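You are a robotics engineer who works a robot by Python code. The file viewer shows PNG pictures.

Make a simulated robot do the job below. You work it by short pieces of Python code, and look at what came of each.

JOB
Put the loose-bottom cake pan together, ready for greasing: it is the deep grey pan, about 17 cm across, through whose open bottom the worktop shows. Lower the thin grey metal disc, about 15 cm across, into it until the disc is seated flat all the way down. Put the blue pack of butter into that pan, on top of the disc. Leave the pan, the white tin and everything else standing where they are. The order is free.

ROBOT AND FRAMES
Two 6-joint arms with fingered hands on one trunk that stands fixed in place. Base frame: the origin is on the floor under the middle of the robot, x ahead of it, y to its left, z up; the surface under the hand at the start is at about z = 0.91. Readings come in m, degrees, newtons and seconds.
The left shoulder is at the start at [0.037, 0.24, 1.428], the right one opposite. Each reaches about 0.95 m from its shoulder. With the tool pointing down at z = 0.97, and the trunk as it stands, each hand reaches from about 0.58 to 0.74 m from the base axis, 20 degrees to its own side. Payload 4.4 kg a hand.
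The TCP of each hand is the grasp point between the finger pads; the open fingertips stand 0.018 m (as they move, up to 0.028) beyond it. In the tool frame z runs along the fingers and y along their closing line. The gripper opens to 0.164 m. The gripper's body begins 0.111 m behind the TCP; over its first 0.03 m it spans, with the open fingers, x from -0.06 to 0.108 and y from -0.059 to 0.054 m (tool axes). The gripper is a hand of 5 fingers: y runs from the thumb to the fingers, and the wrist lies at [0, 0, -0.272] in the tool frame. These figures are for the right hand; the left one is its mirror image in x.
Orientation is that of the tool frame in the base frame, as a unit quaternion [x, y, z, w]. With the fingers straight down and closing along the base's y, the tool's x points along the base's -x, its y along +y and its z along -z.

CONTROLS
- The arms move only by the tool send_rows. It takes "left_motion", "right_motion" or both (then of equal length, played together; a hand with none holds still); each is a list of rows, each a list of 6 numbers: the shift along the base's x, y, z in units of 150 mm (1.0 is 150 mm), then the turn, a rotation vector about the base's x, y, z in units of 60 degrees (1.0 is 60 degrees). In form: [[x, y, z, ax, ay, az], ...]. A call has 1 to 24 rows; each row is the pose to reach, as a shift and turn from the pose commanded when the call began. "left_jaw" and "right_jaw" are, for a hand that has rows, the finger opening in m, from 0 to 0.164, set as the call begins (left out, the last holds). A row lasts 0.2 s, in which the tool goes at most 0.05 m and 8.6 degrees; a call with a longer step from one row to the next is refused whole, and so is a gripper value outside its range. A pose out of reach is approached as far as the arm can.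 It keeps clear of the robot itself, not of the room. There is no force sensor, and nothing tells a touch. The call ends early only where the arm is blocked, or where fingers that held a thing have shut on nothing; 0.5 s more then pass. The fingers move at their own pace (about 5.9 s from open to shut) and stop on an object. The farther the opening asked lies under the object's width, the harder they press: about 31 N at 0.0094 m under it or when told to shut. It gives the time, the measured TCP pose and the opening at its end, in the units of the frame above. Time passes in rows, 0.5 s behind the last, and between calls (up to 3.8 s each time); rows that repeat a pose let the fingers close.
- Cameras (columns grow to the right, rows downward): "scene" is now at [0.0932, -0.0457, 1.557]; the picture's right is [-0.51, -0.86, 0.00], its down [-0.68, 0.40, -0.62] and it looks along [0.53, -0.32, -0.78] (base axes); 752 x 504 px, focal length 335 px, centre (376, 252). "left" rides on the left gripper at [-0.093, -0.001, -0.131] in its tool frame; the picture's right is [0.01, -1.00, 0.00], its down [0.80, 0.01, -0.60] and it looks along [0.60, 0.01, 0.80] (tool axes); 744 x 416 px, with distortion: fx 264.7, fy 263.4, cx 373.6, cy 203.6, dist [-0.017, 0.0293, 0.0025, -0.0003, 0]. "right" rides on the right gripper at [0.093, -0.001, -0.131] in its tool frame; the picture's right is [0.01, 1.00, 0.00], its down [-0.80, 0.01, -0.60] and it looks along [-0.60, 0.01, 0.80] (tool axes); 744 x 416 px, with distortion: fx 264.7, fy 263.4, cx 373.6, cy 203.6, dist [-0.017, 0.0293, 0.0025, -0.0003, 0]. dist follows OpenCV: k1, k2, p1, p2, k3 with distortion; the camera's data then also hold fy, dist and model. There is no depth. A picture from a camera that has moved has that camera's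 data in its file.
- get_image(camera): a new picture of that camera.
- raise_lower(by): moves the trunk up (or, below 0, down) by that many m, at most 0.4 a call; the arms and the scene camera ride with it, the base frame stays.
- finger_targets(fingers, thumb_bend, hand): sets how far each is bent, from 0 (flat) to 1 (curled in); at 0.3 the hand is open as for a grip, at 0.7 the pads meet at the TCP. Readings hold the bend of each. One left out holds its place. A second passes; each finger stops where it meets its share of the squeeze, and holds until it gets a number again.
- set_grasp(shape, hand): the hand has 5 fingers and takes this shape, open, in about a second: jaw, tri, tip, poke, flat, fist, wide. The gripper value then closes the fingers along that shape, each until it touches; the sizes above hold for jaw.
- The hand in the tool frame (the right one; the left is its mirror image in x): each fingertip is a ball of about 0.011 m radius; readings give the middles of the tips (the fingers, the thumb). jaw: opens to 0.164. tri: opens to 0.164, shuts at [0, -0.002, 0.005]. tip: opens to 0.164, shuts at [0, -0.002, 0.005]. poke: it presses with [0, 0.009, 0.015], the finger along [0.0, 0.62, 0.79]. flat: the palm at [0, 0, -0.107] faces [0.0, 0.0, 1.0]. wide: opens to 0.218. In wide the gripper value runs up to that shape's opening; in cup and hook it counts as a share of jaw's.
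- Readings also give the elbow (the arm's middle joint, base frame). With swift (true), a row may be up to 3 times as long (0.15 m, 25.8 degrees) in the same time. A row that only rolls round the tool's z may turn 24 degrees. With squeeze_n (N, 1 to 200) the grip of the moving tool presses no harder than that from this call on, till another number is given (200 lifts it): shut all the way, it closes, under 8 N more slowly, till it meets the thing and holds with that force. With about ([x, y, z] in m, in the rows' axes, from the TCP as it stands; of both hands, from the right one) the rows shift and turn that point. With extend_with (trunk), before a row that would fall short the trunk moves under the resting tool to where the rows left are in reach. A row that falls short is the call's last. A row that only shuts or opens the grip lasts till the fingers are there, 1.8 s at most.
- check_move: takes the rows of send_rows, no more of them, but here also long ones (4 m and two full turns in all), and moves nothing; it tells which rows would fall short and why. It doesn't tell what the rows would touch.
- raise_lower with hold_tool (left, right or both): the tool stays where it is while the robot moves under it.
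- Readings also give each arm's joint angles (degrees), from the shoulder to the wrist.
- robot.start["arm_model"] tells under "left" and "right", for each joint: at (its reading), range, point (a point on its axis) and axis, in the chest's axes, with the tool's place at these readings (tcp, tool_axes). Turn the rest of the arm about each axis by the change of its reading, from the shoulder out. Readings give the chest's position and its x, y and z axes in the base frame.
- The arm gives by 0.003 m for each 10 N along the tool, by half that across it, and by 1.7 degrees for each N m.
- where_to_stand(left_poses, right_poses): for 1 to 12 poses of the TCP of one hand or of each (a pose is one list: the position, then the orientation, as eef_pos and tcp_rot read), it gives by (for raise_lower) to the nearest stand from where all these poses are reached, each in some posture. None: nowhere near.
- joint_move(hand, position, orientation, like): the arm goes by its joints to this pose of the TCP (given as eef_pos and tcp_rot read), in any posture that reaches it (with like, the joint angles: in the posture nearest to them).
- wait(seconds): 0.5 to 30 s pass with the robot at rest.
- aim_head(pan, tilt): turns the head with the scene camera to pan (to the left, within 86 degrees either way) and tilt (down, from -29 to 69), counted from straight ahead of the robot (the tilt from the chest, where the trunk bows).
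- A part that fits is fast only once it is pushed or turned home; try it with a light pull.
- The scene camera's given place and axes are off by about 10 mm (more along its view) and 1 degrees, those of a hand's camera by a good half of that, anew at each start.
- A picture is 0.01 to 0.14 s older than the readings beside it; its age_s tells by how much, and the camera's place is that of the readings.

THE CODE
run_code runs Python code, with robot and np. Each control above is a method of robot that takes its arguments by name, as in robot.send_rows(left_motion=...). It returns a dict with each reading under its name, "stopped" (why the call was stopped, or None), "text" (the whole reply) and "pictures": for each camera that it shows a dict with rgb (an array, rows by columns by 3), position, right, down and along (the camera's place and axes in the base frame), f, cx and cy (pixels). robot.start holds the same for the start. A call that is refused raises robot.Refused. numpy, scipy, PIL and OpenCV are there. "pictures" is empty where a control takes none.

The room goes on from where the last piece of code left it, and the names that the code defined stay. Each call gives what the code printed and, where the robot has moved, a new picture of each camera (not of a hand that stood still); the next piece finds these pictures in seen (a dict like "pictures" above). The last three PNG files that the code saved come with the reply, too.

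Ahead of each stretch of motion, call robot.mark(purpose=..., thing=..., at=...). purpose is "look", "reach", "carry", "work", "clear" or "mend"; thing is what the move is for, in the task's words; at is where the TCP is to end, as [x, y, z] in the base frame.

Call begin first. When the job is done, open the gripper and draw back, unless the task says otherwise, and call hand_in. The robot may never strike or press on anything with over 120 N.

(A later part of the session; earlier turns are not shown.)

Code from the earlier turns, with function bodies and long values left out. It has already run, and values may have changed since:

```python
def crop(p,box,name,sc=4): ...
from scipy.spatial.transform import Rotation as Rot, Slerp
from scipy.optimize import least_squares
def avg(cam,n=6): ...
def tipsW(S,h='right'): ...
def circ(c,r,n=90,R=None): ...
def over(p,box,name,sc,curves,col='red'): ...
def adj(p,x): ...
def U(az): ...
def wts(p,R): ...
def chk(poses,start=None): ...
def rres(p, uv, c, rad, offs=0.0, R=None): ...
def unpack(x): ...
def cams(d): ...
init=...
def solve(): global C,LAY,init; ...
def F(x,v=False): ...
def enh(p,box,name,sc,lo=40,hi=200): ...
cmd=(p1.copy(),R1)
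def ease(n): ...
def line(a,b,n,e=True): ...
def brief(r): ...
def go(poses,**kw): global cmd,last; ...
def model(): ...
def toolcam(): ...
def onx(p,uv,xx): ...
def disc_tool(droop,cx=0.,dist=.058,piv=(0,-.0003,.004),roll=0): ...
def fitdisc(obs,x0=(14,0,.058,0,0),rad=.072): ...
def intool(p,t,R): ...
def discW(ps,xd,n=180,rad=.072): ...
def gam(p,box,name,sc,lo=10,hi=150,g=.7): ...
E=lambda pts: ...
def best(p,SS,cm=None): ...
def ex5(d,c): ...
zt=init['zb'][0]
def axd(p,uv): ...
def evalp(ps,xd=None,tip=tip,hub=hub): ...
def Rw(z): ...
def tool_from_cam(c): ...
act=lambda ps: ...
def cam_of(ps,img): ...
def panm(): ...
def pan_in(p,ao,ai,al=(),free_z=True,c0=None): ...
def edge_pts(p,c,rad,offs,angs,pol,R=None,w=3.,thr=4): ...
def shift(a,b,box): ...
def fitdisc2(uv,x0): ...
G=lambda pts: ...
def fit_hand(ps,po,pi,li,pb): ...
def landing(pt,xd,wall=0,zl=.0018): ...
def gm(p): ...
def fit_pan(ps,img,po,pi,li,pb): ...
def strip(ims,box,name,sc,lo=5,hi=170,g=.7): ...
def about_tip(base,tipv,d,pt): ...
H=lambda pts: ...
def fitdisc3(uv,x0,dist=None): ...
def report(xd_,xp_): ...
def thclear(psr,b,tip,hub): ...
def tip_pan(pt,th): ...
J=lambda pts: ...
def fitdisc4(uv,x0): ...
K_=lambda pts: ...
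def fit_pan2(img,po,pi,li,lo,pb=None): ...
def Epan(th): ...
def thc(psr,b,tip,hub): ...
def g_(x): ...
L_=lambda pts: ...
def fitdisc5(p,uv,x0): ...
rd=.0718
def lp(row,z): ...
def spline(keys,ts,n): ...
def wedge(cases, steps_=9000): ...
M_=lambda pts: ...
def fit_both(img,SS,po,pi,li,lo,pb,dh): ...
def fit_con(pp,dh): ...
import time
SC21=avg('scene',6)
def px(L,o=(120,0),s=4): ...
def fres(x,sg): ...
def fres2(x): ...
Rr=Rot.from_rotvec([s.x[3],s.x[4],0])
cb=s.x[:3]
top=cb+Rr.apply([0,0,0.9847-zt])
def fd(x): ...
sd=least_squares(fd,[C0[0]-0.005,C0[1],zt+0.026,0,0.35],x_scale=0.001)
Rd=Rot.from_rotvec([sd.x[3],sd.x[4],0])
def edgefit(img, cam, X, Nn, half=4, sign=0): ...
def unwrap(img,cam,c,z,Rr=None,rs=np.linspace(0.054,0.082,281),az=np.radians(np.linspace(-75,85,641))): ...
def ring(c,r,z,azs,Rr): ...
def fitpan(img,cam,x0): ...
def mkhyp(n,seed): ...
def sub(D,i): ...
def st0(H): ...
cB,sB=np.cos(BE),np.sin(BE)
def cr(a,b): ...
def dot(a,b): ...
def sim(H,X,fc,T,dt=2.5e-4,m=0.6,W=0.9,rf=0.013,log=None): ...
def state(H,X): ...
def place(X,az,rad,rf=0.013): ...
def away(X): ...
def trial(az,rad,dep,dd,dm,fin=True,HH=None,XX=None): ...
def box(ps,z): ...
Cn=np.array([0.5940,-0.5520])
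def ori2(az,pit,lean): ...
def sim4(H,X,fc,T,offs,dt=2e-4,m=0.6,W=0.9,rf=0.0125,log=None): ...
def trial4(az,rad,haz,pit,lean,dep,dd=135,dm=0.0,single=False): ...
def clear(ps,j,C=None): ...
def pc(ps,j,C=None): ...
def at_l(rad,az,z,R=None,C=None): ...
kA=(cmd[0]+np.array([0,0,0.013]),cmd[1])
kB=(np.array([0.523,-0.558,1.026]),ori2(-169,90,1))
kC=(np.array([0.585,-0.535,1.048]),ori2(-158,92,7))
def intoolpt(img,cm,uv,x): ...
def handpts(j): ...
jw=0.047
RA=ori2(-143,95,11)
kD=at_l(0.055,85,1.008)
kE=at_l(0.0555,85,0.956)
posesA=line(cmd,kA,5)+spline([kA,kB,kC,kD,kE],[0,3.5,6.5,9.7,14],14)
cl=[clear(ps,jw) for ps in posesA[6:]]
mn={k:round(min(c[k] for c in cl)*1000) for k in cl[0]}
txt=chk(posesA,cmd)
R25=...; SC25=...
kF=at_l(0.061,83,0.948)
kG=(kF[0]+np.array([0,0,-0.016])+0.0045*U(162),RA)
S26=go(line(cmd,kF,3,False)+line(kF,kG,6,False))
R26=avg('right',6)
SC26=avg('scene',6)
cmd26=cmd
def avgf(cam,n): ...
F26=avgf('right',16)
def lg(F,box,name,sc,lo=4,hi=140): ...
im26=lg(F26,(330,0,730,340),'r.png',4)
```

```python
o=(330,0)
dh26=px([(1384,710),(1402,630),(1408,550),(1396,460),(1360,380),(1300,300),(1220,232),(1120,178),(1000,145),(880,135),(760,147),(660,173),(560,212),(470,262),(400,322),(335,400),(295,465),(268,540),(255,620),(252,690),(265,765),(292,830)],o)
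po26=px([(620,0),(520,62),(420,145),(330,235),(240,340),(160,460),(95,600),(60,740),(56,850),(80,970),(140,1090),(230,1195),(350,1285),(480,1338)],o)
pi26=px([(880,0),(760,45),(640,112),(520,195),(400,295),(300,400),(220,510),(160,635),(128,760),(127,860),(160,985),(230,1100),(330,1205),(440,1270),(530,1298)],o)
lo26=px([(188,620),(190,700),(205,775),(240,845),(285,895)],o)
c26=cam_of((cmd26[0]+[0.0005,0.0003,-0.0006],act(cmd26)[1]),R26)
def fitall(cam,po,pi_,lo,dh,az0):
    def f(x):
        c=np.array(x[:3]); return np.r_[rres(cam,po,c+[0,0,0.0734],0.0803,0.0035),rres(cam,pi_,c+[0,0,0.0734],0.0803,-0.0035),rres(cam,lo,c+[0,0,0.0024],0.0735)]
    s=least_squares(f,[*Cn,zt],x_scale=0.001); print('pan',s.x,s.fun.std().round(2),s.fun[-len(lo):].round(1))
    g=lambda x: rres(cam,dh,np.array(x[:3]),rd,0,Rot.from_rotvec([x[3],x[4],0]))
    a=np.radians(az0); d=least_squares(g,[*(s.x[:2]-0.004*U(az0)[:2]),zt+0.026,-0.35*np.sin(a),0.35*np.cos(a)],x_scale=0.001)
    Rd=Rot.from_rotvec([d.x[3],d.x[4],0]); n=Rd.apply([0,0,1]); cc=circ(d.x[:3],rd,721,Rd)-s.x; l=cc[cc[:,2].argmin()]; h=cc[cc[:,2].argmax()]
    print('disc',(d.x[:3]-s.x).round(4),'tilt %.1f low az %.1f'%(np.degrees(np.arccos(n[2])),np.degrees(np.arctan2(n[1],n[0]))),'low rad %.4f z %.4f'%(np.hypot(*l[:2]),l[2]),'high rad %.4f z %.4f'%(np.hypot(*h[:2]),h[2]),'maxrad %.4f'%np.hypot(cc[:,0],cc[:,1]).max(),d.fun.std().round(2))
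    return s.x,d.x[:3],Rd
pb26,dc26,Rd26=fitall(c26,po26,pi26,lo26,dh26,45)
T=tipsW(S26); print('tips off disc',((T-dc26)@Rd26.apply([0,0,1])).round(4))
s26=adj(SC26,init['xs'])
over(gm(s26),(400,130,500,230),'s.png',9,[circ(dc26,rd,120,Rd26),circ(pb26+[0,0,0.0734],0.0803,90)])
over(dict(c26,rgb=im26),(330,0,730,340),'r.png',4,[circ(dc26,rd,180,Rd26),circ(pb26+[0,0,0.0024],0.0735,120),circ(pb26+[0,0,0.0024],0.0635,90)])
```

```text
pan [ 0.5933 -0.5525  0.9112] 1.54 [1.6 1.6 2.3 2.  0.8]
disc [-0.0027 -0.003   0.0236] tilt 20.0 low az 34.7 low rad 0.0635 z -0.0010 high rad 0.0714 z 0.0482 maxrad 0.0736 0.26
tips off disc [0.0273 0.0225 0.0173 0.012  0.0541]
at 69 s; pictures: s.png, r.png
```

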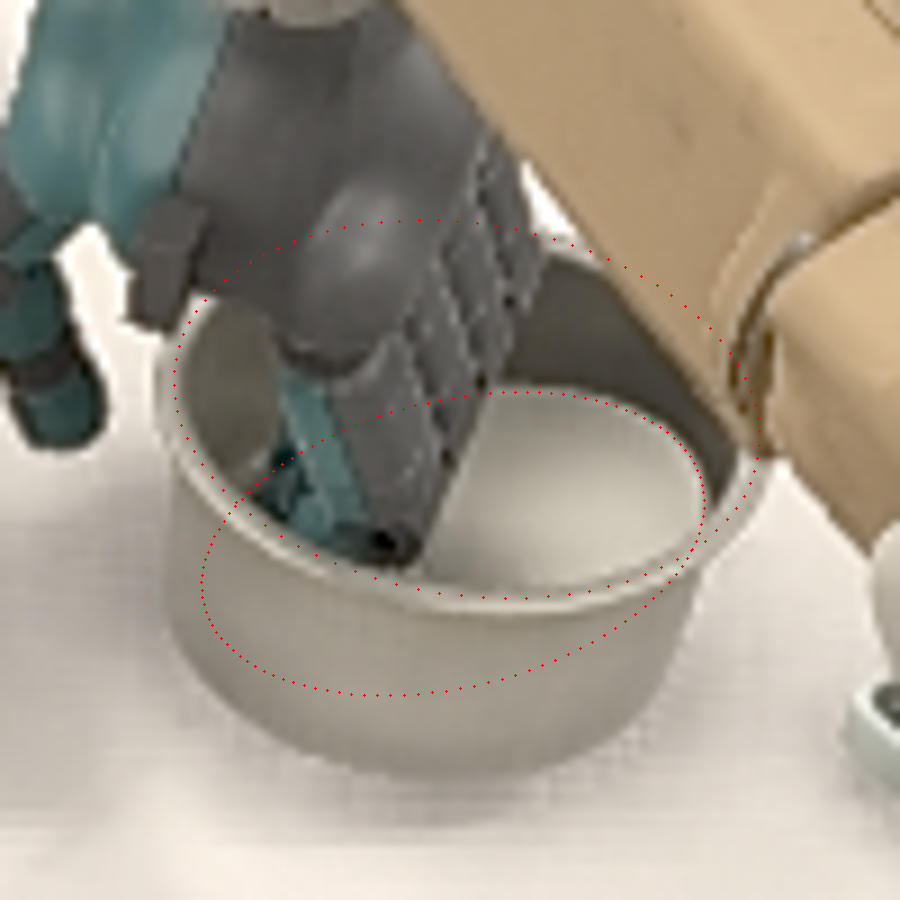

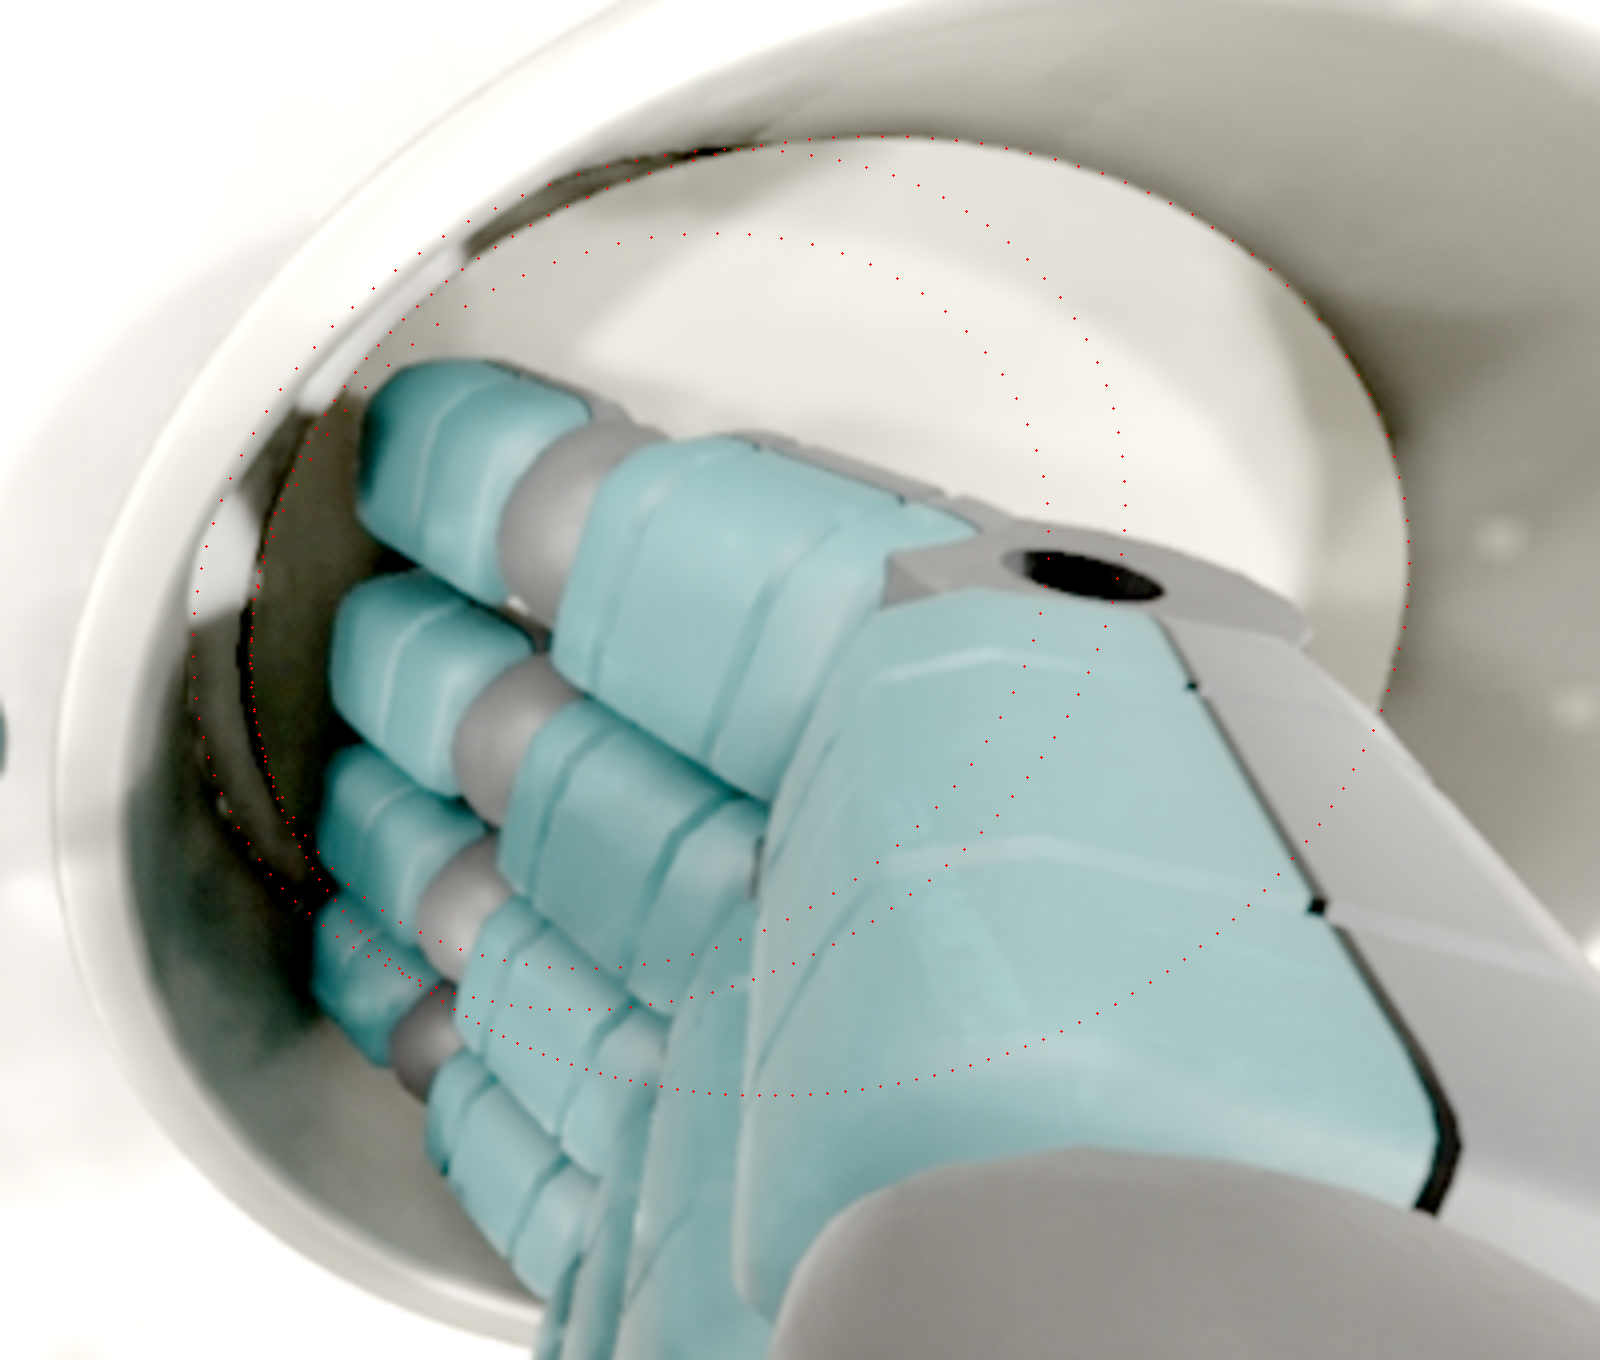

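```python
def sim5(H,X,fc,T,offs,dt=2e-4,m=0.6,rf=0.012,log=None,hold=False):
    n=len(H['N']); j=np.arange(32); al=(j[None]+H['ph'][:,None])*2*np.pi/H['N'][:,None]; ok=j[None]<H['N'][:,None]; nf=len(offs)
    ux,uy=np.cos(al),np.sin(al); r,ht=H['r'],H['ht']; It=m*0.072**2/4; mf=0.6; kf=np.array([5000,5000,2800.]); df=1.6*np.sqrt(kf*mf); W=H['W']
    if X['B'].shape[1]<70: X['B']=np.concatenate([X['B'],np.zeros((n,3,3))],1)
    if 'sl' not in X: X['sl']=np.zeros((n,3))
    c,nn,v,w,f,fv,B,sl=[X[k] for k in ('c','n','v','w','f','fv','B','sl')]; Fm=np.zeros(n); I=J=None
    it=np.arange(n); If=np.tile(it,nf); Of=np.repeat(offs,n,0)
    for s in range(int(T/dt)):
        if s%20==0:
            if I is not None: B[:]=0; B[I,J]=Ba
            un=ux*nn[:,:1]+uy*nn[:,1:2]; cu=ux*c[:,:1]+uy*c[:,1:2]
            dw=cu+r[:,None]*np.sqrt(1-un**2)+ht[:,None]*abs(un)-H['Rw'][:,None]
            iw,jw=np.nonzero(ok&(dw>-0.0003))
            il,jl=np.nonzero(ok&((un>0.3*np.hypot(nn[:,:1],nn[:,1:2]))|(nn[:,2:]>0.995)))
            F32=lambda a:a.astype(np.float32)[:,None]
            dn=F32(un[il,jl])*cB-F32(nn[il,2])*sB
            dep=F32(cu[il,jl]-H['Rh'][il])*cB-F32(c[il,2]-H['hL'][il])*sB+F32(r[il])*np.sqrt(np.maximum(1-dn*dn,0))+F32(ht[il])*abs(dn)
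            b=dep.argmin(1); ar=np.arange(len(b)); d0=dep[ar,b]; dm=dep[ar,np.maximum(b-1,0)]; dp=dep[ar,np.minimum(b+1,30)]
            off=np.where((b>0)&(b<30),0.5*(dm-dp)/np.maximum(dm-2*d0+dp,1e-9),0); be=(b+off)*np.pi/60
            kk=d0>-0.0008; il,jl,be=il[kk],jl[kk],be[kk]
            I=np.r_[iw,il,it,If]; J=np.r_[jw,32+jl,it*0+64,65+np.repeat(np.arange(nf),n)]; ns=len(I)-n*nf
            D=np.r_[np.c_[ux[iw,jw],uy[iw,jw],0*iw],np.c_[ux[il,jl]*np.cos(be),uy[il,jl]*np.cos(be),-np.sin(be)],np.tile([0,0,-1.],(n,1))]
            O=np.r_[H['Rw'][iw],H['Rh'][il]*np.cos(be)-H['hL'][il]*np.sin(be),np.zeros(n)]
            Is=I[:ns]; K=np.r_[H['k'][Is],np.full(n*nf,2e4)]; K[len(iw):len(iw)+len(il)]*=np.where(nn[il,2]>0.985,0.1,1)
            MU=np.r_[H['mu'][Is[:-n]],H['mut'],H['mup'][If]]; Ba=B[I,J]; rI,hI=r[Is],ht[Is]; dec=(1-dt/H['tau'][I])[:,None]
        nI=nn[Is]; dn=dot(D,nI); sq=np.sqrt(np.maximum(1-dn*dn,1e-5))
        arm=(rI/sq)[:,None]*(D-dn[:,None]*nI)+(hI*np.tanh(dn*30))[:,None]*nI
        dep=dot(c[Is],D)+rI*sq+hI*abs(dn)-O
        ff=f[If]+Of-c[If]; nF=nn[If]; fd=dot(ff,nF); af=ff-fd[:,None]*nF
        arm=np.concatenate([arm,af]); dep=np.concatenate([dep,rf-fd]); Nn=np.concatenate([-D,-nF])
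        vel=v[I]+cr(w[I],arm); vel[ns:]-=fv[If]; vn=dot(vel,Nn)
        fn=np.where(dep>0,np.maximum(K*dep-40*vn,0),0)
        vt=vel-vn[:,None]*Nn; Ba=(Ba-dot(Ba,Nn)[:,None]*Nn)*dec-(K*dt)[:,None]*vt
        lim=MU*fn; Ba*=np.minimum(1,lim/(np.sqrt(dot(Ba,Ba))+1e-12))[:,None]
        ft=Ba-20*vt; ft*=np.minimum(1,lim/(np.sqrt(dot(ft,ft))+1e-12))[:,None]
        F=fn[:,None]*Nn+ft; M=cr(arm,F)
        Fs=np.stack([np.bincount(I,F[:,q],n) for q in range(3)],1); Ms=np.stack([np.bincount(I,M[:,q],n) for q in range(3)],1)
        Fs[:,2]-=W; v+=dt*(Fs/m-5*v); w+=dt*(Ms/It-5*w); c+=dt*v; nn+=dt*cr(w,nn); nn/=np.sqrt(dot(nn,nn))[:,None]
        rr=np.hypot(f[:,0],f[:,1]); pw=np.maximum(rr+rf-H['Rw']-0.001,0)*2e4
        Fd=F[ns:].reshape(nf,n,3).sum(0); Ff=-Fd; Ff[:,:2]-=(pw/(rr+1e-9))[:,None]*f[:,:2]
        if not hold:
            L=np.hypot(Ff[:,0],Ff[:,1])+1e-9; ex=np.maximum(L-H['mut']*(np.maximum(Ff[:,2],0)+3*W),0); sl[:,:2]-=(ex/L*dt/60)[:,None]*Ff[:,:2]
        Ff=Ff+kf*(fc(s*dt)-sl-f)-df*fv
        fv+=dt*Ff/mf; f+=dt*fv; Fm=np.maximum(Fm,-Fd[:,2])
        if log is not None and s%250==0: log.append(np.c_[state(H,X),-Fd[:,2],np.hypot(Fd[:,0],Fd[:,1])])
    B[:]=0; B[I,J]=Ba; X['F']=-Fd[:,2]
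    return Fm
one=np.zeros((1,3)); offsA=RA.apply([[0.0287*i,0,0] for i in range(4)])
def rest(H,X,T):
    away(X); 
    if 'sl' in X: X['sl'][:]=0
    sim5(H,X,lambda t:np.array([0,0,0.3]),T,one)
t0=time.time(); g=np.random.default_rng(5); nH=1300
Hb=mkhyp(nH,7); Hb['W']=g.uniform(0.6,1.9,nH); Hb['mut']=np.maximum(Hb['mu'],g.uniform(0.3,1.0,nH)); Hb['tau']=g.choice([1e9,3.0,1.0],nH)
Xb=st0(Hb); rest(Hb,Xb,0.2)
p_,u_=place(Xb,-158,0.057,0.012); sim5(Hb,Xb,lambda t:p_+[0,0,-0.011*np.interp(t,[0,.25,.5,.7],[0,1,1,0])],0.72,one); rest(Hb,Xb,0.2); s1=state(Hb,Xb)
p_,u_=place(Xb,182,0.054,0.012); sim5(Hb,Xb,lambda t:p_+[0,0,-np.interp(t,[0,.2,.3,.6],[0,.0055,.0055,.0085])]+u_*np.interp(t,[.3,.6],[0,0.013]),0.8,one,hold=True); s2=state(Hb,Xb)
kp=np.nonzero((s1[:,0]>18)&(s1[:,2]<-0.5)&(s2[:,0]>18)&(s2[:,2]<-0.5)&(abs(s2[:,0]-s1[:,0])<0.6))[0]; print(len(kp),time.time()-t0)
Hb,Xb=sub(Hb,kp),sub(Xb,kp); tau=Hb['tau'].copy(); Hb['tau']=np.where(tau<10,tau/10,tau); rest(Hb,Xb,0.5); Hb['tau']=tau; s3=state(Hb,Xb)
Xpre=sub(Xb,slice(None))
p_,u_=place(Xb,80,0.0615,0.012); pe26=p_+np.array([0,0,-0.0125])+0.0045*U(159)
sim5(Hb,Xb,lambda t:p_+(pe26-p_)*min(t/1.0,1),1.4,offsA); s4=state(Hb,Xb)
m_=(abs(s4[:,1]-32)<9)&(abs(s4[:,0]-s3[:,0])<1.6)&(s4[:,2]<-0.8)&(Xb['F']<5); print(m_.sum(),time.time()-t0)
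for k_ in ('N','hL','ht','mu','mup','mut','k','tau'): print(k_,np.percentile(Hb[k_][m_],[5,25,50,75,95]))
print(np.percentile(np.c_[s4,Xb['F']][m_],[10,50,90],axis=0))
```

```text
831 46.10629224777222
61 79.52593636512756
N [16. 20. 24. 32. 32.]
hL [0.0018 0.0022 0.0027 0.0033 0.0038]
ht [0.0006 0.0008 0.0011 0.0015 0.0017]
mu [0.2053 0.2215 0.2492 0.2889 0.3855]
mup [0.7062 0.7777 0.8516 1.0597 1.1314]
mut [0.3681 0.5557 0.6847 0.8197 0.9455]
k [108737.5392 129658.7994 169834.5207 217135.1213 306331.494 ]
tau [1.e+00 1.e+00 3.e+00 1.e+09 1.e+09]
[[19.5009 32.2365 -3.3982  0.4703]
 [20.1492 35.7415 -2.2678  2.3983]
 [20.6857 38.827  -1.4646  4.6069]]
at 69 s; pictures: none, as the robot has not moved
```

```python
im=np.nonzero(m_)[0]; H3,X3=sub(Hb,im),sub(Xb,im); pe3=pe26[im]-X3['sl']; X3['sl'][:]=0
print(np.median(pe3,0),np.median(np.hypot(pe3[:,0],pe3[:,1])))
def evalp(paths,HH,XX,p0,sel=None,offs=one,seg=0.5):
    # paths: (m,k,3) of (d_az deg, radial, dz)
    sel=np.arange(len(p0)) if sel is None else sel; paths=np.array(paths,float); m,k,_=paths.shape
    ii=np.tile(sel,m); H=sub(HH,ii); X=sub(XX,ii); P0=p0[ii]; a0=np.arctan2(P0[:,1],P0[:,0])
    Wp=np.concatenate([np.c_[0*a0,np.hypot(P0[:,0],P0[:,1]),0*a0][:,None],np.repeat(paths,len(sel),0)],1)
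    Wp=np.concatenate([Wp,Wp[:,-1:]+[0,0,0.03]],1)
    def fc(t):
        s=min(t/seg,k+1-1e-9); i=int(s); q=Wp[:,i]+(Wp[:,i+1]-Wp[:,i])*(s-i); a=a0+np.radians(q[:,0])
        return np.c_[q[:,1]*np.cos(a),q[:,1]*np.sin(a),P0[:,2]+q[:,2]]
    Fm=sim5(H,X,fc,seg*k,offs); sa=state(H,X); sim5(H,X,lambda t:fc(t+seg*k),seg+0.25,offs); sb=state(H,X)
    okk=((sb[:,0]<14)).reshape(m,-1)
    return okk,Fm.reshape(m,-1),sa.reshape(m,-1,3),np.linalg.norm(X['sl'],axis=1).reshape(m,-1)
cand=[[(0,.0625,-.004),(0,.0625,-.008)],[(0,.0625,-.007),(0,.0625,-.014)],[(4,.0625,-.004),(8,.0625,-.008)],[(8,.0625,-.004),(16,.0625,-.008)],[(15,.0625,-.004),(30,.0625,-.008)],
[(0,.0625,-.008),(20,.0625,-.008)],[(0,.0625,-.008),(-20,.0625,-.008)],[(-5,.0625,-.004),(-10,.0625,-.008)],[(0,.054,0.001),(0,.063,-.008)],[(0,.050,0.002),(0,.063,-.008)],[(0,.054,-0.004),(0,.063,-.008)],[(0,.050,-0.002),(0,.063,-.006)],[(10,.052,0.003),(10,.063,-.006)],[(15,.052,0.003),(5,.063,-.006)],[(0,.052,0.0),(10,.063,-.006)],[(0,.066,-.004),(0,.070,-.008)]]
t0=time.time(); okk,Fm,sa,sl=evalp(cand,H3,X3,pe3)
for c_,o_,f_,s_,l_ in zip(cand,okk,Fm,sa,sl): print(c_,'ok %.2f'%o_.mean(),'F %.0f'%np.nanmedian(f_),np.nanmedian(s_,0).round(1),'slide %.1f'%(np.nanmedian(l_)*1000))
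print(time.time()-t0)
```

```text
[0.0079 0.0618 0.0205] 0.06237031551294786
[(0, 0.0625, -0.004), (0, 0.0625, -0.008)] ok 0.07 F 10 [20.5 61.2 -2.6] slide 0.0
[(0, 0.0625, -0.007), (0, 0.0625, -0.014)] ok 0.05 F 20 [20.5 74.1 -2.7] slide 0.0
[(4, 0.0625, -0.004), (8, 0.0625, -0.008)] ok 0.02 F 6 [20.5 73.7 -2.7] slide 0.0
[(8, 0.0625, -0.004), (16, 0.0625, -0.008)] ok 0.02 F 5 [20.5 84.5 -2.7] slide 0.0
[(15, 0.0625, -0.004), (30, 0.0625, -0.008)] ok 0.02 F 5 [20.6 97.2 -2.7] slide 0.0
[(0, 0.0625, -0.008), (20, 0.0625, -0.008)] ok 0.07 F 10 [20.5 90.3 -2.6] slide 0.0
[(0, 0.0625, -0.008), (-20, 0.0625, -0.008)] ok 0.07 F 10 [20.4 67.1 -2.6] slide 0.0
[(-5, 0.0625, -0.004), (-10, 0.0625, -0.008)] ok 0.02 F 9 [20.4 51.5 -2.6] slide 0.0
[(0, 0.054, 0.001), (0, 0.063, -0.008)] ok 0.16 F 12 [20.4 57.2 -2.4] slide 0.0
[(0, 0.05, 0.002), (0, 0.063, -0.008)] ok 0.18 F 13 [20.4 56.4 -2.5] slide 0.0
[(0, 0.054, -0.004), (0, 0.063, -0.008)] ok 0.02 F 8 [20.5 62.7 -2.7] slide 0.3
[(0, 0.05, -0.002), (0, 0.063, -0.006)] ok 0.10 F 8 [20.4 56.8 -2.5] slide 0.5
[(10, 0.052, 0.003), (10, 0.063, -0.006)] ok 0.16 F 10 [20.4 62.4 -2.2] slide 0.2
[(15, 0.052, 0.003), (5, 0.063, -0.006)] ok 0.02 F 8 [20.4 55.5 -2.6] slide 0.3
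[(0, 0.052, 0.0), (10, 0.063, -0.006)] ok 0.02 F 7 [20.5 64.  -2.6] slide 0.6
[(0, 0.066, -0.004), (0, 0.07, -0.008)] ok 0.18 F 11 [20.4 60.4 -2.2] slide 6.5
37.66266393661499
at 69 s; pictures: none, as the robot has not moved
```

```python
X4=sub(X3,slice(None)); sim5(H3,X4,lambda t:pe3+[0,0,0.03*min(t/0.4,1)],0.6,one); rest(H3,X4,0.2); print(np.percentile(state(H3,X4),[10,50,90],axis=0).round(1))
def evalq(acts,HH,XX,hold=False,T=1.0,**kw):
    # act: (phi, rad0, d_az, rad1, depth)
    A=np.array(acts,float); n=len(HH['N']); ii=np.tile(np.arange(n),len(A)); H=sub(HH,ii); X=sub(XX,ii); A=np.repeat(A,n,0)
    P0,u=place(X,A[:,0],A[:,1],0.012); a0=np.arctan2(P0[:,1],P0[:,0])
    def fc(t):
        s=min(t/T,1); a=a0+np.radians(A[:,2])*s; r=A[:,1]+(A[:,3]-A[:,1])*s; up=np.clip((t-T-0.15)/0.4,0,1)
        return np.c_[r*np.cos(a),r*np.sin(a),P0[:,2]-A[:,4]*s+up*(A[:,4]+0.02)]
    Fm=sim5(H,X,fc,T+0.15,one,hold=hold,**kw); sa=state(H,X); sim5(H,X,lambda t:fc(t+T+0.15),0.6,one,hold=hold,**kw); sb=state(H,X)
    m=len(acts); return (sb[:,0]<14).reshape(m,-1),Fm.reshape(m,-1),sa.reshape(m,-1,3),np.linalg.norm(X['sl'],axis=1).reshape(m,-1)
def rep(cand,out):
    for c_,o_,f_,s_,l_ in zip(cand,*out): print(c_,'ok %.2f'%o_.mean(),'F %.0f'%np.nanmedian(f_),np.nanmedian(s_,0).round(1),'slide %.1f'%(np.nanmedian(l_)*1000))
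cand=[(ph,r0,da,0.0625,0.022) for ph in (95,110,125,140,160,180) for r0,da in ((0.0625,0),(0.050,0),(0.0625,12),(0.0625,-12))]
t0=time.time(); outA=evalq(cand,H3,X4); rep(cand,outA); print(time.time()-t0, outA[0].any(0).mean())
```

```text
[[19.4 31.8 -3.4]
 [20.1 35.4 -2.2]
 [20.5 38.7 -1.4]]
(95, 0.0625, 0, 0.0625, 0.022) ok 0.18 F 8 [20.1 95.7 -2.1] slide 0.0
(95, 0.05, 0, 0.0625, 0.022) ok 0.56 F 19 [10.4 99.8 -0.1] slide 0.1
(95, 0.0625, 12, 0.0625, 0.022) ok 0.08 F 6 [ 20.3 110.   -2.3] slide 0.0
(95, 0.0625, -12, 0.0625, 0.022) ok 0.03 F 8 [20.3 82.7 -2.5] slide 0.0
(110, 0.0625, 0, 0.0625, 0.022) ok 0.28 F 16 [19.4 89.9 -1.6] slide 0.0
(110, 0.05, 0, 0.0625, 0.022) ok 0.41 F 38 [19.4 40.3 -1.5] slide 2.3
(110, 0.0625, 12, 0.0625, 0.022) ok 0.28 F 10 [ 19.5 102.9  -1.9] slide 0.0
(110, 0.0625, -12, 0.0625, 0.022) ok 0.13 F 12 [20.1 78.7 -2.2] slide 0.0
(125, 0.0625, 0, 0.0625, 0.022) ok 0.30 F 36 [19.  43.7 -1.5] slide 0.0
(125, 0.05, 0, 0.0625, 0.022) ok 0.20 F 48 [19.1 38.9 -1.5] slide 8.6
(125, 0.0625, 12, 0.0625, 0.022) ok 0.49 F 21 [17.7 44.2 -0.4] slide 0.6
(125, 0.0625, -12, 0.0625, 0.022) ok 0.30 F 24 [19.  79.4 -1.4] slide 0.0
(140, 0.0625, 0, 0.0625, 0.022) ok 0.25 F 45 [18.7 40.5 -1.3] slide 0.0
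(140, 0.05, 0, 0.0625, 0.022) ok 0.08 F 50 [19.  38.9 -1.8] slide 9.5
(140, 0.0625, 12, 0.0625, 0.022) ok 0.51 F 34 [16.  40.6 -0. ] slide 2.8
(140, 0.0625, -12, 0.0625, 0.022) ok 0.16 F 41 [18.9 39.1 -1.4] slide 0.0
(160, 0.0625, 0, 0.0625, 0.022) ok 0.05 F 49 [18.7 38.4 -1.7] slide 0.0
(160, 0.05, 0, 0.0625, 0.022) ok 0.02 F 50 [19.1 37.1 -2. ] slide 9.9
(160, 0.0625, 12, 0.0625, 0.022) ok 0.26 F 45 [18.3 41.2 -1.1] slide 6.0
(160, 0.0625, -12, 0.0625, 0.022) ok 0.03 F 48 [19.  34.4 -1.9] slide 0.0
(180, 0.0625, 0, 0.0625, 0.022) ok 0.00 F 49 [19.  34.5 -1.9] slide 0.0
(180, 0.05, 0, 0.0625, 0.022) ok 0.00 F 51 [19.2 34.7 -2. ] slide 10.1
(180, 0.0625, 12, 0.0625, 0.022) ok 0.21 F 48 [18.5 38.3 -1.4] slide 1.2
(180, 0.0625, -12, 0.0625, 0.022) ok 0.15 F 48 [18.6 31.2 -1.4] slide 1.9
57.18297719955444 0.9180327868852459
at 69 s; pictures: none, as the robot has not moved
```

```python
cand=[(ph,r0,da,0.063,dp) for ph,dp in ((80,0.022),(92,0.026),(104,0.028)) for r0 in (0.056,0.048,0.038) for da in (0,12,25)]
t0=time.time(); outB=evalq(cand,H3,X4); rep(cand,outB); print(time.time()-t0, outB[0].any(0).mean())
```

```text
(80, 0.056, 0, 0.063, 0.022) ok 0.46 F 14 [ 19.7 111.8  -1.6] slide 0.0
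(80, 0.056, 12, 0.063, 0.022) ok 0.33 F 12 [ 20.4 122.5  -2.1] slide 0.0
(80, 0.056, 25, 0.063, 0.022) ok 0.11 F 7 [ 20.5 135.1  -2.5] slide 0.4
(80, 0.048, 0, 0.063, 0.022) ok 0.57 F 17 [  0.4 112.6  -0.1] slide 0.0
(80, 0.048, 12, 0.063, 0.022) ok 0.48 F 16 [ 19.5 123.6  -1.5] slide 1.8
(80, 0.048, 25, 0.063, 0.022) ok 0.30 F 14 [ 20.4 131.7  -2.2] slide 3.4
(80, 0.038, 0, 0.063, 0.022) ok 0.44 F 33 [ 19.3 107.7  -1.6] slide 0.4
(80, 0.038, 12, 0.063, 0.022) ok 0.18 F 49 [20.  49.9 -2.1] slide 19.0
(80, 0.038, 25, 0.063, 0.022) ok 0.08 F 45 [20.1 61.6 -2.4] slide 27.7
(92, 0.056, 0, 0.063, 0.026) ok 0.49 F 15 [ 18.6 122.5  -0.9] slide 0.0
(92, 0.056, 12, 0.063, 0.026) ok 0.39 F 14 [ 20.3 135.8  -2.1] slide 0.1
(92, 0.056, 25, 0.063, 0.026) ok 0.08 F 8 [ 20.5 144.7  -2.5] slide 1.3
(92, 0.048, 0, 0.063, 0.026) ok 0.52 F 25 [ 12.  124.7  -0.2] slide 0.3
(92, 0.048, 12, 0.063, 0.026) ok 0.48 F 21 [ 19.7 134.   -1.8] slide 2.5
(92, 0.048, 25, 0.063, 0.026) ok 0.33 F 17 [ 20.3 145.7  -2.1] slide 5.1
(92, 0.038, 0, 0.063, 0.026) ok 0.28 F 59 [19.8 42.3 -2.1] slide 12.5
(92, 0.038, 12, 0.063, 0.026) ok 0.07 F 60 [19.8 42.2 -2.5] slide 22.3
(92, 0.038, 25, 0.063, 0.026) ok 0.03 F 58 [19.9 46.9 -2.5] slide 28.9
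(104, 0.056, 0, 0.063, 0.028) ok 0.44 F 16 [ 19.5 131.5  -1.1] slide 0.0
(104, 0.056, 12, 0.063, 0.028) ok 0.44 F 14 [ 19.9 144.3  -1.9] slide 0.2
(104, 0.056, 25, 0.063, 0.028) ok 0.13 F 13 [ 20.4 148.3  -2.4] slide 2.5
(104, 0.048, 0, 0.063, 0.028) ok 0.51 F 40 [ 19.1 136.1  -1.5] slide 1.7
(104, 0.048, 12, 0.063, 0.028) ok 0.54 F 35 [  0.5 144.6  -0.1] slide 4.0
(104, 0.048, 25, 0.063, 0.028) ok 0.38 F 30 [ 19.8 153.3  -2.1] slide 9.1
(104, 0.038, 0, 0.063, 0.028) ok 0.11 F 65 [19.7 39.5 -2.2] slide 18.9
(104, 0.038, 12, 0.063, 0.028) ok 0.02 F 65 [19.6 41.  -2.4] slide 23.5
(104, 0.038, 25, 0.063, 0.028) ok 0.02 F 64 [19.6 43.5 -2.4] slide 29.4
68.54092502593994 0.9016393442622951
at 69 s; pictures: none, as the robot has not moved
```

```python
def evalr(acts,HH,XX,nrep=4,T=0.5):
    # act: (phi, rad0, d_az, rad1, depth); sign alternates; azimuths fixed in the pan
    A=np.array(acts,float); n=len(HH['N']); ii=np.tile(np.arange(n),len(A)); H=sub(HH,ii); X=sub(XX,ii); A=np.repeat(A,n,0)
    az0=state(H,X)[:,1]; done=np.zeros(len(ii),bool); out=[]; m=len(acts)
    for k in range(nrep):
        sg=(-1)**k; X['sl'][:]=0
        P0,u=place(X,sg*A[:,0]+az0-state(H,X)[:,1],A[:,1],0.012); a0=np.arctan2(P0[:,1],P0[:,0])
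        def fc(t):
            s=min(t/T,1); a=a0+sg*np.radians(A[:,2])*s; r=A[:,1]+(A[:,3]-A[:,1])*s; up=np.clip((t-T-0.1)/0.25,0,1)
            return np.c_[r*np.cos(a),r*np.sin(a),P0[:,2]-A[:,4]*s+up*(A[:,4]+0.005)+done*0.1]
        Fm=sim5(H,X,fc,T+0.5,one); sb=state(H,X); done|=sb[:,0]<16
        out.append((done.reshape(m,-1).mean(1),np.nanmedian(Fm.reshape(m,-1),1),np.nanmedian(np.where(done[:,None],np.nan,sb).reshape(m,-1,3),1)))
    for i,a in enumerate(acts): print(a,[round(float(o[0][i]),2) for o in out],'F',[int(o[1][i]) for o in out],[o[2][i].round(1).tolist() for o in out[:1]+out[-1:]])
    return done.reshape(m,-1)
t0=time.time()
dn_=evalr([(ph,0.0625,0,0.0625,dp) for ph in (105,115,125,137,150) for dp in (0.008,0.016)]+[(137,0.0625,6,0.0625,0.014),(125,0.0625,6,0.0625,0.014),(125,0.056,0,0.056,0.014),(137,0.056,0,0.056,0.014)],H3,X4,6)
print(time.time()-t0)
```

```text
(105, 0.0625, 0, 0.0625, 0.008) [0.1, 0.23, 0.33, 0.34, 0.38, 0.41] F [11, 14, 5, 15, 4, 13] [[19.5, 50.6, -1.7], [19.5, 72.9, -2.0]]
(105, 0.0625, 0, 0.0625, 0.016) [0.15, 0.25, 0.38, 0.41, 0.43, 0.43] F [13, 32, 9, 31, 31, 30] [[19.7, 75.8, -1.9], [19.3, 134.1, -2.0]]
(115, 0.0625, 0, 0.0625, 0.008) [0.08, 0.21, 0.25, 0.3, 0.31, 0.34] F [15, 16, 16, 16, 15, 16] [[19.4, 39.9, -1.7], [19.5, 35.0, -2.1]]
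(115, 0.0625, 0, 0.0625, 0.016) [0.3, 0.36, 0.44, 0.48, 0.51, 0.52] F [22, 29, 8, 17, 19, 0] [[19.6, 67.5, -2.0], [19.5, 38.6, -2.1]]
(125, 0.0625, 0, 0.0625, 0.008) [0.03, 0.08, 0.08, 0.1, 0.1, 0.11] F [16, 17, 18, 19, 19, 19] [[19.5, 38.2, -2.0], [19.3, 36.9, -1.9]]
(125, 0.0625, 0, 0.0625, 0.016) [0.25, 0.34, 0.41, 0.43, 0.44, 0.46] F [31, 35, 32, 33, 32, 30] [[19.1, 40.9, -1.7], [19.2, 35.4, -2.0]]
(137, 0.0625, 0, 0.0625, 0.008) [0.02, 0.03, 0.05, 0.05, 0.05, 0.05] F [16, 18, 19, 19, 19, 19] [[19.4, 37.8, -2.0], [19.2, 36.8, -1.9]]
(137, 0.0625, 0, 0.0625, 0.016) [0.15, 0.16, 0.16, 0.16, 0.18, 0.18] F [32, 36, 38, 38, 38, 38] [[19.1, 39.9, -1.5], [18.9, 37.0, -1.6]]
(150, 0.0625, 0, 0.0625, 0.008) [0.02, 0.02, 0.03, 0.03, 0.03, 0.05] F [17, 18, 19, 19, 19, 19] [[19.4, 37.1, -2.0], [19.3, 36.5, -1.9]]
(150, 0.0625, 0, 0.0625, 0.016) [0.07, 0.07, 0.13, 0.13, 0.16, 0.18] F [34, 37, 38, 38, 38, 38] [[19.1, 38.3, -2.0], [18.9, 37.3, -1.7]]
(137, 0.0625, 6, 0.0625, 0.014) [0.3, 0.33, 0.36, 0.38, 0.41, 0.41] F [26, 29, 31, 32, 32, 31] [[19.1, 40.7, -1.5], [18.9, 37.2, -1.6]]
(125, 0.0625, 6, 0.0625, 0.014) [0.36, 0.44, 0.54, 0.54, 0.54, 0.54] F [21, 26, 4, 0, 0, 0] [[19.1, 45.2, -1.5], [19.1, 34.5, -1.9]]
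(125, 0.056, 0, 0.056, 0.014) [0.13, 0.15, 0.18, 0.18, 0.2, 0.2] F [29, 31, 33, 33, 33, 33] [[19.3, 39.2, -1.9], [19.1, 36.9, -1.9]]
(137, 0.056, 0, 0.056, 0.014) [0.08, 0.1, 0.11, 0.11, 0.11, 0.11] F [30, 32, 33, 33, 33, 33] [[19.3, 38.7, -2.0], [19.0, 37.3, -1.7]]
127.7982063293457
at 69 s; pictures: none, as the robot has not moved
```

```python
sc=outB[0][[0,3,4,9,12,13,21,22]].mean(0)
for k_ in ('N','hL','ht','mu','mup','mut','tau'):
    v_=H3[k_]; o_=np.argsort(v_,kind='stable'); print(k_,[(round(float(np.median(v_[q])),4),round(float(sc[q].mean()),2)) for q in np.array_split(o_,4)])
sel=np.nonzero(H3['hL']<0.0034)[0]; H5,X5=sub(H3,sel),sub(X4,sel); print(len(sel))
cand=[(ph,r0,da,0.063,dp) for ph in (65,75,85,95) for r0 in (0.053,0.046) for da in (-4,3,10) for dp in (0.008,0.014)]
t0=time.time(); outC=evalq(cand,H5,X5); rep(cand,outC); print(time.time()-t0, outC[0].any(0).mean())
```

```text
N [(16.0, 0.51), (20.0, 0.48), (24.0, 0.48), (32.0, 0.55)]
hL [(0.002, 0.31), (0.0024, 0.51), (0.003, 0.63), (0.0036, 0.58)]
ht [(0.0007, 0.62), (0.001, 0.38), (0.0013, 0.66), (0.0017, 0.35)]
mu [(0.2131, 0.4), (0.2393, 0.38), (0.2582, 0.56), (0.3334, 0.69)]
mup [(0.7176, 0.38), (0.83, 0.38), (0.9485, 0.49), (1.0902, 0.78)]
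mut [(0.4593, 0.43), (0.6473, 0.44), (0.7541, 0.62), (0.9154, 0.53)]
tau [(1.0, 0.38), (3.0, 0.6), (3.0, 0.51), (1000000000.0, 0.54)]
50
(65, 0.053, -4, 0.063, 0.008) ok 0.10 F 6 [20.3 46.6 -2.1] slide 0.0
(65, 0.053, -4, 0.063, 0.014) ok 0.28 F 10 [20.2 70.3 -2. ] slide 0.0
(65, 0.053, 3, 0.063, 0.008) ok 0.18 F 7 [19.8 56.5 -1.6] slide 0.0
(65, 0.053, 3, 0.063, 0.014) ok 0.44 F 10 [19.4 79.6 -1. ] slide 0.0
(65, 0.053, 10, 0.063, 0.008) ok 0.10 F 6 [20.3 61.5 -2.2] slide 0.0
(65, 0.053, 10, 0.063, 0.014) ok 0.24 F 8 [20.3 87.  -2. ] slide 0.0
(65, 0.046, -4, 0.063, 0.008) ok 0.08 F 7 [20.3 44.1 -2.1] slide 0.0
(65, 0.046, -4, 0.063, 0.014) ok 0.38 F 13 [19.6 68.  -1.3] slide 0.0
(65, 0.046, 3, 0.063, 0.008) ok 0.12 F 8 [19.8 53.3 -1.6] slide 0.0
(65, 0.046, 3, 0.063, 0.014) ok 0.48 F 15 [19.2 74.1 -0.5] slide 0.0
(65, 0.046, 10, 0.063, 0.008) ok 0.22 F 9 [20.1 57.3 -2. ] slide 0.1
(65, 0.046, 10, 0.063, 0.014) ok 0.40 F 13 [20.1 79.4 -1.6] slide 0.1
(75, 0.053, -4, 0.063, 0.008) ok 0.10 F 7 [20.1 47.2 -2. ] slide 0.0
(75, 0.053, -4, 0.063, 0.014) ok 0.30 F 9 [19.9 65.5 -1.6] slide 0.0
(75, 0.053, 3, 0.063, 0.008) ok 0.20 F 7 [19.8 56.3 -1.5] slide 0.0
(75, 0.053, 3, 0.063, 0.014) ok 0.54 F 9 [10.2 73.8 -0. ] slide 0.0
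(75, 0.053, 10, 0.063, 0.008) ok 0.12 F 5 [20.3 61.5 -2.1] slide 0.0
(75, 0.053, 10, 0.063, 0.014) ok 0.28 F 7 [20.1 80.4 -2. ] slide 0.1
(75, 0.046, -4, 0.063, 0.008) ok 0.10 F 7 [19.9 46.3 -1.8] slide 0.0
(75, 0.046, -4, 0.063, 0.014) ok 0.36 F 13 [19.4 65.7 -1.4] slide 0.0
(75, 0.046, 3, 0.063, 0.008) ok 0.12 F 9 [19.7 54.3 -1.5] slide 0.0
(75, 0.046, 3, 0.063, 0.014) ok 0.44 F 14 [19.1 68.4 -0.4] slide 0.1
(75, 0.046, 10, 0.063, 0.008) ok 0.24 F 9 [20.2 60.  -2. ] slide 1.2
(75, 0.046, 10, 0.063, 0.014) ok 0.36 F 14 [19.9 78.4 -1.5] slide 3.4
(85, 0.053, -4, 0.063, 0.008) ok 0.06 F 7 [20.1 47.6 -1.8] slide 0.0
(85, 0.053, -4, 0.063, 0.014) ok 0.24 F 9 [19.9 65.9 -1.7] slide 0.0
(85, 0.053, 3, 0.063, 0.008) ok 0.20 F 7 [19.6 56.6 -1.5] slide 0.0
(85, 0.053, 3, 0.063, 0.014) ok 0.42 F 9 [18.8 73.4 -0.3] slide 0.0
(85, 0.053, 10, 0.063, 0.008) ok 0.16 F 5 [20.2 61.9 -2. ] slide 1.5
(85, 0.053, 10, 0.063, 0.014) ok 0.26 F 7 [19.7 79.4 -1.6] slide 1.0
(85, 0.046, -4, 0.063, 0.008) ok 0.10 F 8 [19.4 49.4 -1.5] slide 0.0
(85, 0.046, -4, 0.063, 0.014) ok 0.34 F 14 [19.1 66.7 -1.1] slide 0.0
(85, 0.046, 3, 0.063, 0.008) ok 0.20 F 10 [19.8 56.3 -1.5] slide 0.8
(85, 0.046, 3, 0.063, 0.014) ok 0.34 F 17 [19.3 72.7 -1.4] slide 2.0
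(85, 0.046, 10, 0.063, 0.008) ok 0.16 F 12 [20.1 60.4 -1.9] slide 7.1
(85, 0.046, 10, 0.063, 0.014) ok 0.32 F 18 [19.9 75.  -1.6] slide 6.6
(95, 0.053, -4, 0.063, 0.008) ok 0.08 F 8 [19.8 50.9 -1.5] slide 0.0
(95, 0.053, -4, 0.063, 0.014) ok 0.26 F 11 [19.7 67.3 -1.5] slide 0.0
(95, 0.053, 3, 0.063, 0.008) ok 0.20 F 9 [20.  56.1 -1.8] slide 1.5
(95, 0.053, 3, 0.063, 0.014) ok 0.42 F 12 [18.5 74.2 -0.4] slide 1.1
(95, 0.053, 10, 0.063, 0.008) ok 0.08 F 8 [20.1 60.9 -2. ] slide 5.3
(95, 0.053, 10, 0.063, 0.014) ok 0.20 F 10 [19.8 78.9 -1.9] slide 2.4
(95, 0.046, -4, 0.063, 0.008) ok 0.10 F 10 [19.5 50.1 -1.4] slide 0.0
(95, 0.046, -4, 0.063, 0.014) ok 0.34 F 18 [19.6 66.3 -1.3] slide 0.1
(95, 0.046, 3, 0.063, 0.008) ok 0.10 F 16 [19.9 44.  -1.8] slide 8.0
(95, 0.046, 3, 0.063, 0.014) ok 0.28 F 26 [19.8 43.  -1.6] slide 8.0
(95, 0.046, 10, 0.063, 0.008) ok 0.12 F 16 [19.8 42.6 -1.8] slide 13.3
(95, 0.046, 10, 0.063, 0.014) ok 0.28 F 25 [19.8 46.7 -1.6] slide 11.9
90.76466727256775 0.7
at 69 s; pictures: none, as the robot has not moved
```

```python
def simF(H,X,phi,chi,Fn,T,rad=0.060,dt=2.5e-4,m=0.6,hold=False):
    n=len(H['N']); j=np.arange(32); al=(j[None]+H['ph'][:,None])*2*np.pi/H['N'][:,None]; ok=j[None]<H['N'][:,None]
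    ux,uy=np.cos(al),np.sin(al); r,ht=H['r'],H['ht']; It=m*0.072**2/4; W=H['W']
    c,nn,v,w,B=[X[k] for k in ('c','n','v','w','B')]; I=J=None; it=np.arange(n); esc=np.full(n,np.inf); a_prev=np.arctan2(nn[:,1],nn[:,0]); tot=np.zeros(n)
    for s in range(int(T/dt)):
        if s%20==0:
            if I is not None: B[:]=0; B[I,J]=Ba
            un=ux*nn[:,:1]+uy*nn[:,1:2]; cu=ux*c[:,:1]+uy*c[:,1:2]
            dw=cu+r[:,None]*np.sqrt(1-un**2)+ht[:,None]*abs(un)-H['Rw'][:,None]
            iw,jw=np.nonzero(ok&(dw>-0.0003)); il,jl=np.nonzero(ok&(un>0.3*np.hypot(nn[:,:1],nn[:,1:2])))
            F32=lambda a:a.astype(np.float32)[:,None]
            dn=F32(un[il,jl])*cB-F32(nn[il,2])*sB
            dep=F32(cu[il,jl]-H['Rh'][il])*cB-F32(c[il,2]-H['hL'][il])*sB+F32(r[il])*np.sqrt(np.maximum(1-dn*dn,0))+F32(ht[il])*abs(dn)
            b=dep.argmin(1); ar=np.arange(len(b)); d0=dep[ar,b]; dm=dep[ar,np.maximum(b-1,0)]; dp=dep[ar,np.minimum(b+1,30)]
            off=np.where((b>0)&(b<30),0.5*(dm-dp)/np.maximum(dm-2*d0+dp,1e-9),0); be=(b+off)*np.pi/60
            kk=d0>-0.0008; il,jl,be=il[kk],jl[kk],be[kk]
            I=np.r_[iw,il,it]; J=np.r_[jw,32+jl,it*0+64]
            D=np.r_[np.c_[ux[iw,jw],uy[iw,jw],0*iw],np.c_[ux[il,jl]*np.cos(be),uy[il,jl]*np.cos(be),-np.sin(be)],np.tile([0,0,-1.],(n,1))]
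            O=np.r_[H['Rw'][iw],H['Rh'][il]*np.cos(be)-H['hL'][il]*np.sin(be),np.zeros(n)]
            K=H['k'][I].copy(); K[len(iw):len(iw)+len(il)]*=np.where(nn[il,2]>0.985,0.1,1); MU=np.r_[H['mu'][I[:-n]],H['mut']]; Ba=B[I,J]; rI,hI=r[I],ht[I]; dec=(1-dt/H['tau'][I])[:,None]
            a0=np.arctan2(nn[:,1],nn[:,0]); tot+=np.degrees((a0-a_prev+np.pi)%(2*np.pi)-np.pi); a_prev=a0
            st=state(H,X); esc=np.where(np.isinf(esc)&(st[:,2]>-0.15)&(st[:,0]<18.3),abs(tot),esc)
            pxy=rad*np.c_[np.cos(a0+phi),np.sin(a0+phi)]-0.012*nn[:,:2]-c[:,:2]; af=np.c_[pxy,-dot(pxy,nn[:,:2])/nn[:,2]]
            d=np.c_[np.cos(a0+chi),np.sin(a0+chi)]; d=np.c_[d,-dot(d,nn[:,:2])/nn[:,2]]; d/=np.sqrt(dot(d,d))[:,None]
            Fe=-nn+H['mup'][:,None]*d
            if not hold: Fe[:,:2]*=np.minimum(1,H['mut']*(-Fe[:,2]+3*W/12)/np.hypot(Fe[:,0],Fe[:,1]))[:,None]
            Fe*=(np.clip((s*dt/T*90-abs(tot))*1.0,0,Fn)*np.isinf(esc))[:,None]; Me=cr(af,Fe)
        nI=nn[I]; dn=dot(D,nI); sq=np.sqrt(np.maximum(1-dn*dn,1e-5))
        arm=(rI/sq)[:,None]*(D-dn[:,None]*nI)+(hI*np.tanh(dn*30))[:,None]*nI
        dep=dot(c[I],D)+rI*sq+hI*abs(dn)-O; Nn=-D
        vel=v[I]+cr(w[I],arm); vn=dot(vel,Nn); fn=np.where(dep>0,np.maximum(K*dep-40*vn,0),0)
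        vt=vel-vn[:,None]*Nn; Ba=(Ba-dot(Ba,Nn)[:,None]*Nn)*dec-(K*dt)[:,None]*vt
        lim=MU*fn; Ba*=np.minimum(1,lim/(np.sqrt(dot(Ba,Ba))+1e-12))[:,None]
        ft=Ba-20*vt; ft*=np.minimum(1,lim/(np.sqrt(dot(ft,ft))+1e-12))[:,None]
        F=fn[:,None]*Nn+ft; M=cr(arm,F)
        Fs=np.stack([np.bincount(I,F[:,q],n) for q in range(3)],1)+Fe; Ms=np.stack([np.bincount(I,M[:,q],n) for q in range(3)],1)+Me
        Fs[:,2]-=W; v+=dt*(Fs/m-60*v); w+=dt*(Ms/It-60*w); c+=dt*v; nn+=dt*cr(w,nn); nn/=np.sqrt(dot(nn,nn))[:,None]
    return esc
phis=[40,55,70,90,110,135]; rel=[-30,0,30,60,90,120]
A=np.array([(p,p+q) for p in phis for q in rel],float); n5=len(H5['N']); ii=np.tile(np.arange(n5),len(A)); Ar=np.radians(np.repeat(A,n5,0))
t0=time.time(); esc=simF(sub(H5,ii),sub(X5,ii),Ar[:,0],Ar[:,1],40,2.0).reshape(len(phis),len(rel),n5)
print((esc<90).mean(2).round(2)); print((esc<25).mean(2).round(2)); print(time.time()-t0)
```

```text
[[0.04 0.46 0.06 0.02 0.02 0.  ]
 [0.2  0.5  0.06 0.02 0.   0.  ]
 [0.26 0.44 0.04 0.02 0.   0.  ]
 [0.5  0.32 0.04 0.02 0.02 0.02]
 [0.82 0.74 0.76 0.7  0.72 0.76]
 [0.06 0.02 0.1  0.2  0.32 0.44]]
[[0.02 0.04 0.02 0.   0.02 0.  ]
 [0.04 0.04 0.02 0.02 0.   0.  ]
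 [0.08 0.04 0.   0.02 0.   0.  ]
 [0.08 0.08 0.02 0.   0.   0.  ]
 [0.3  0.28 0.28 0.28 0.3  0.3 ]
 [0.06 0.02 0.06 0.16 0.22 0.24]]
50.804521322250366
at 69 s; pictures: none, as the robot has not moved
```

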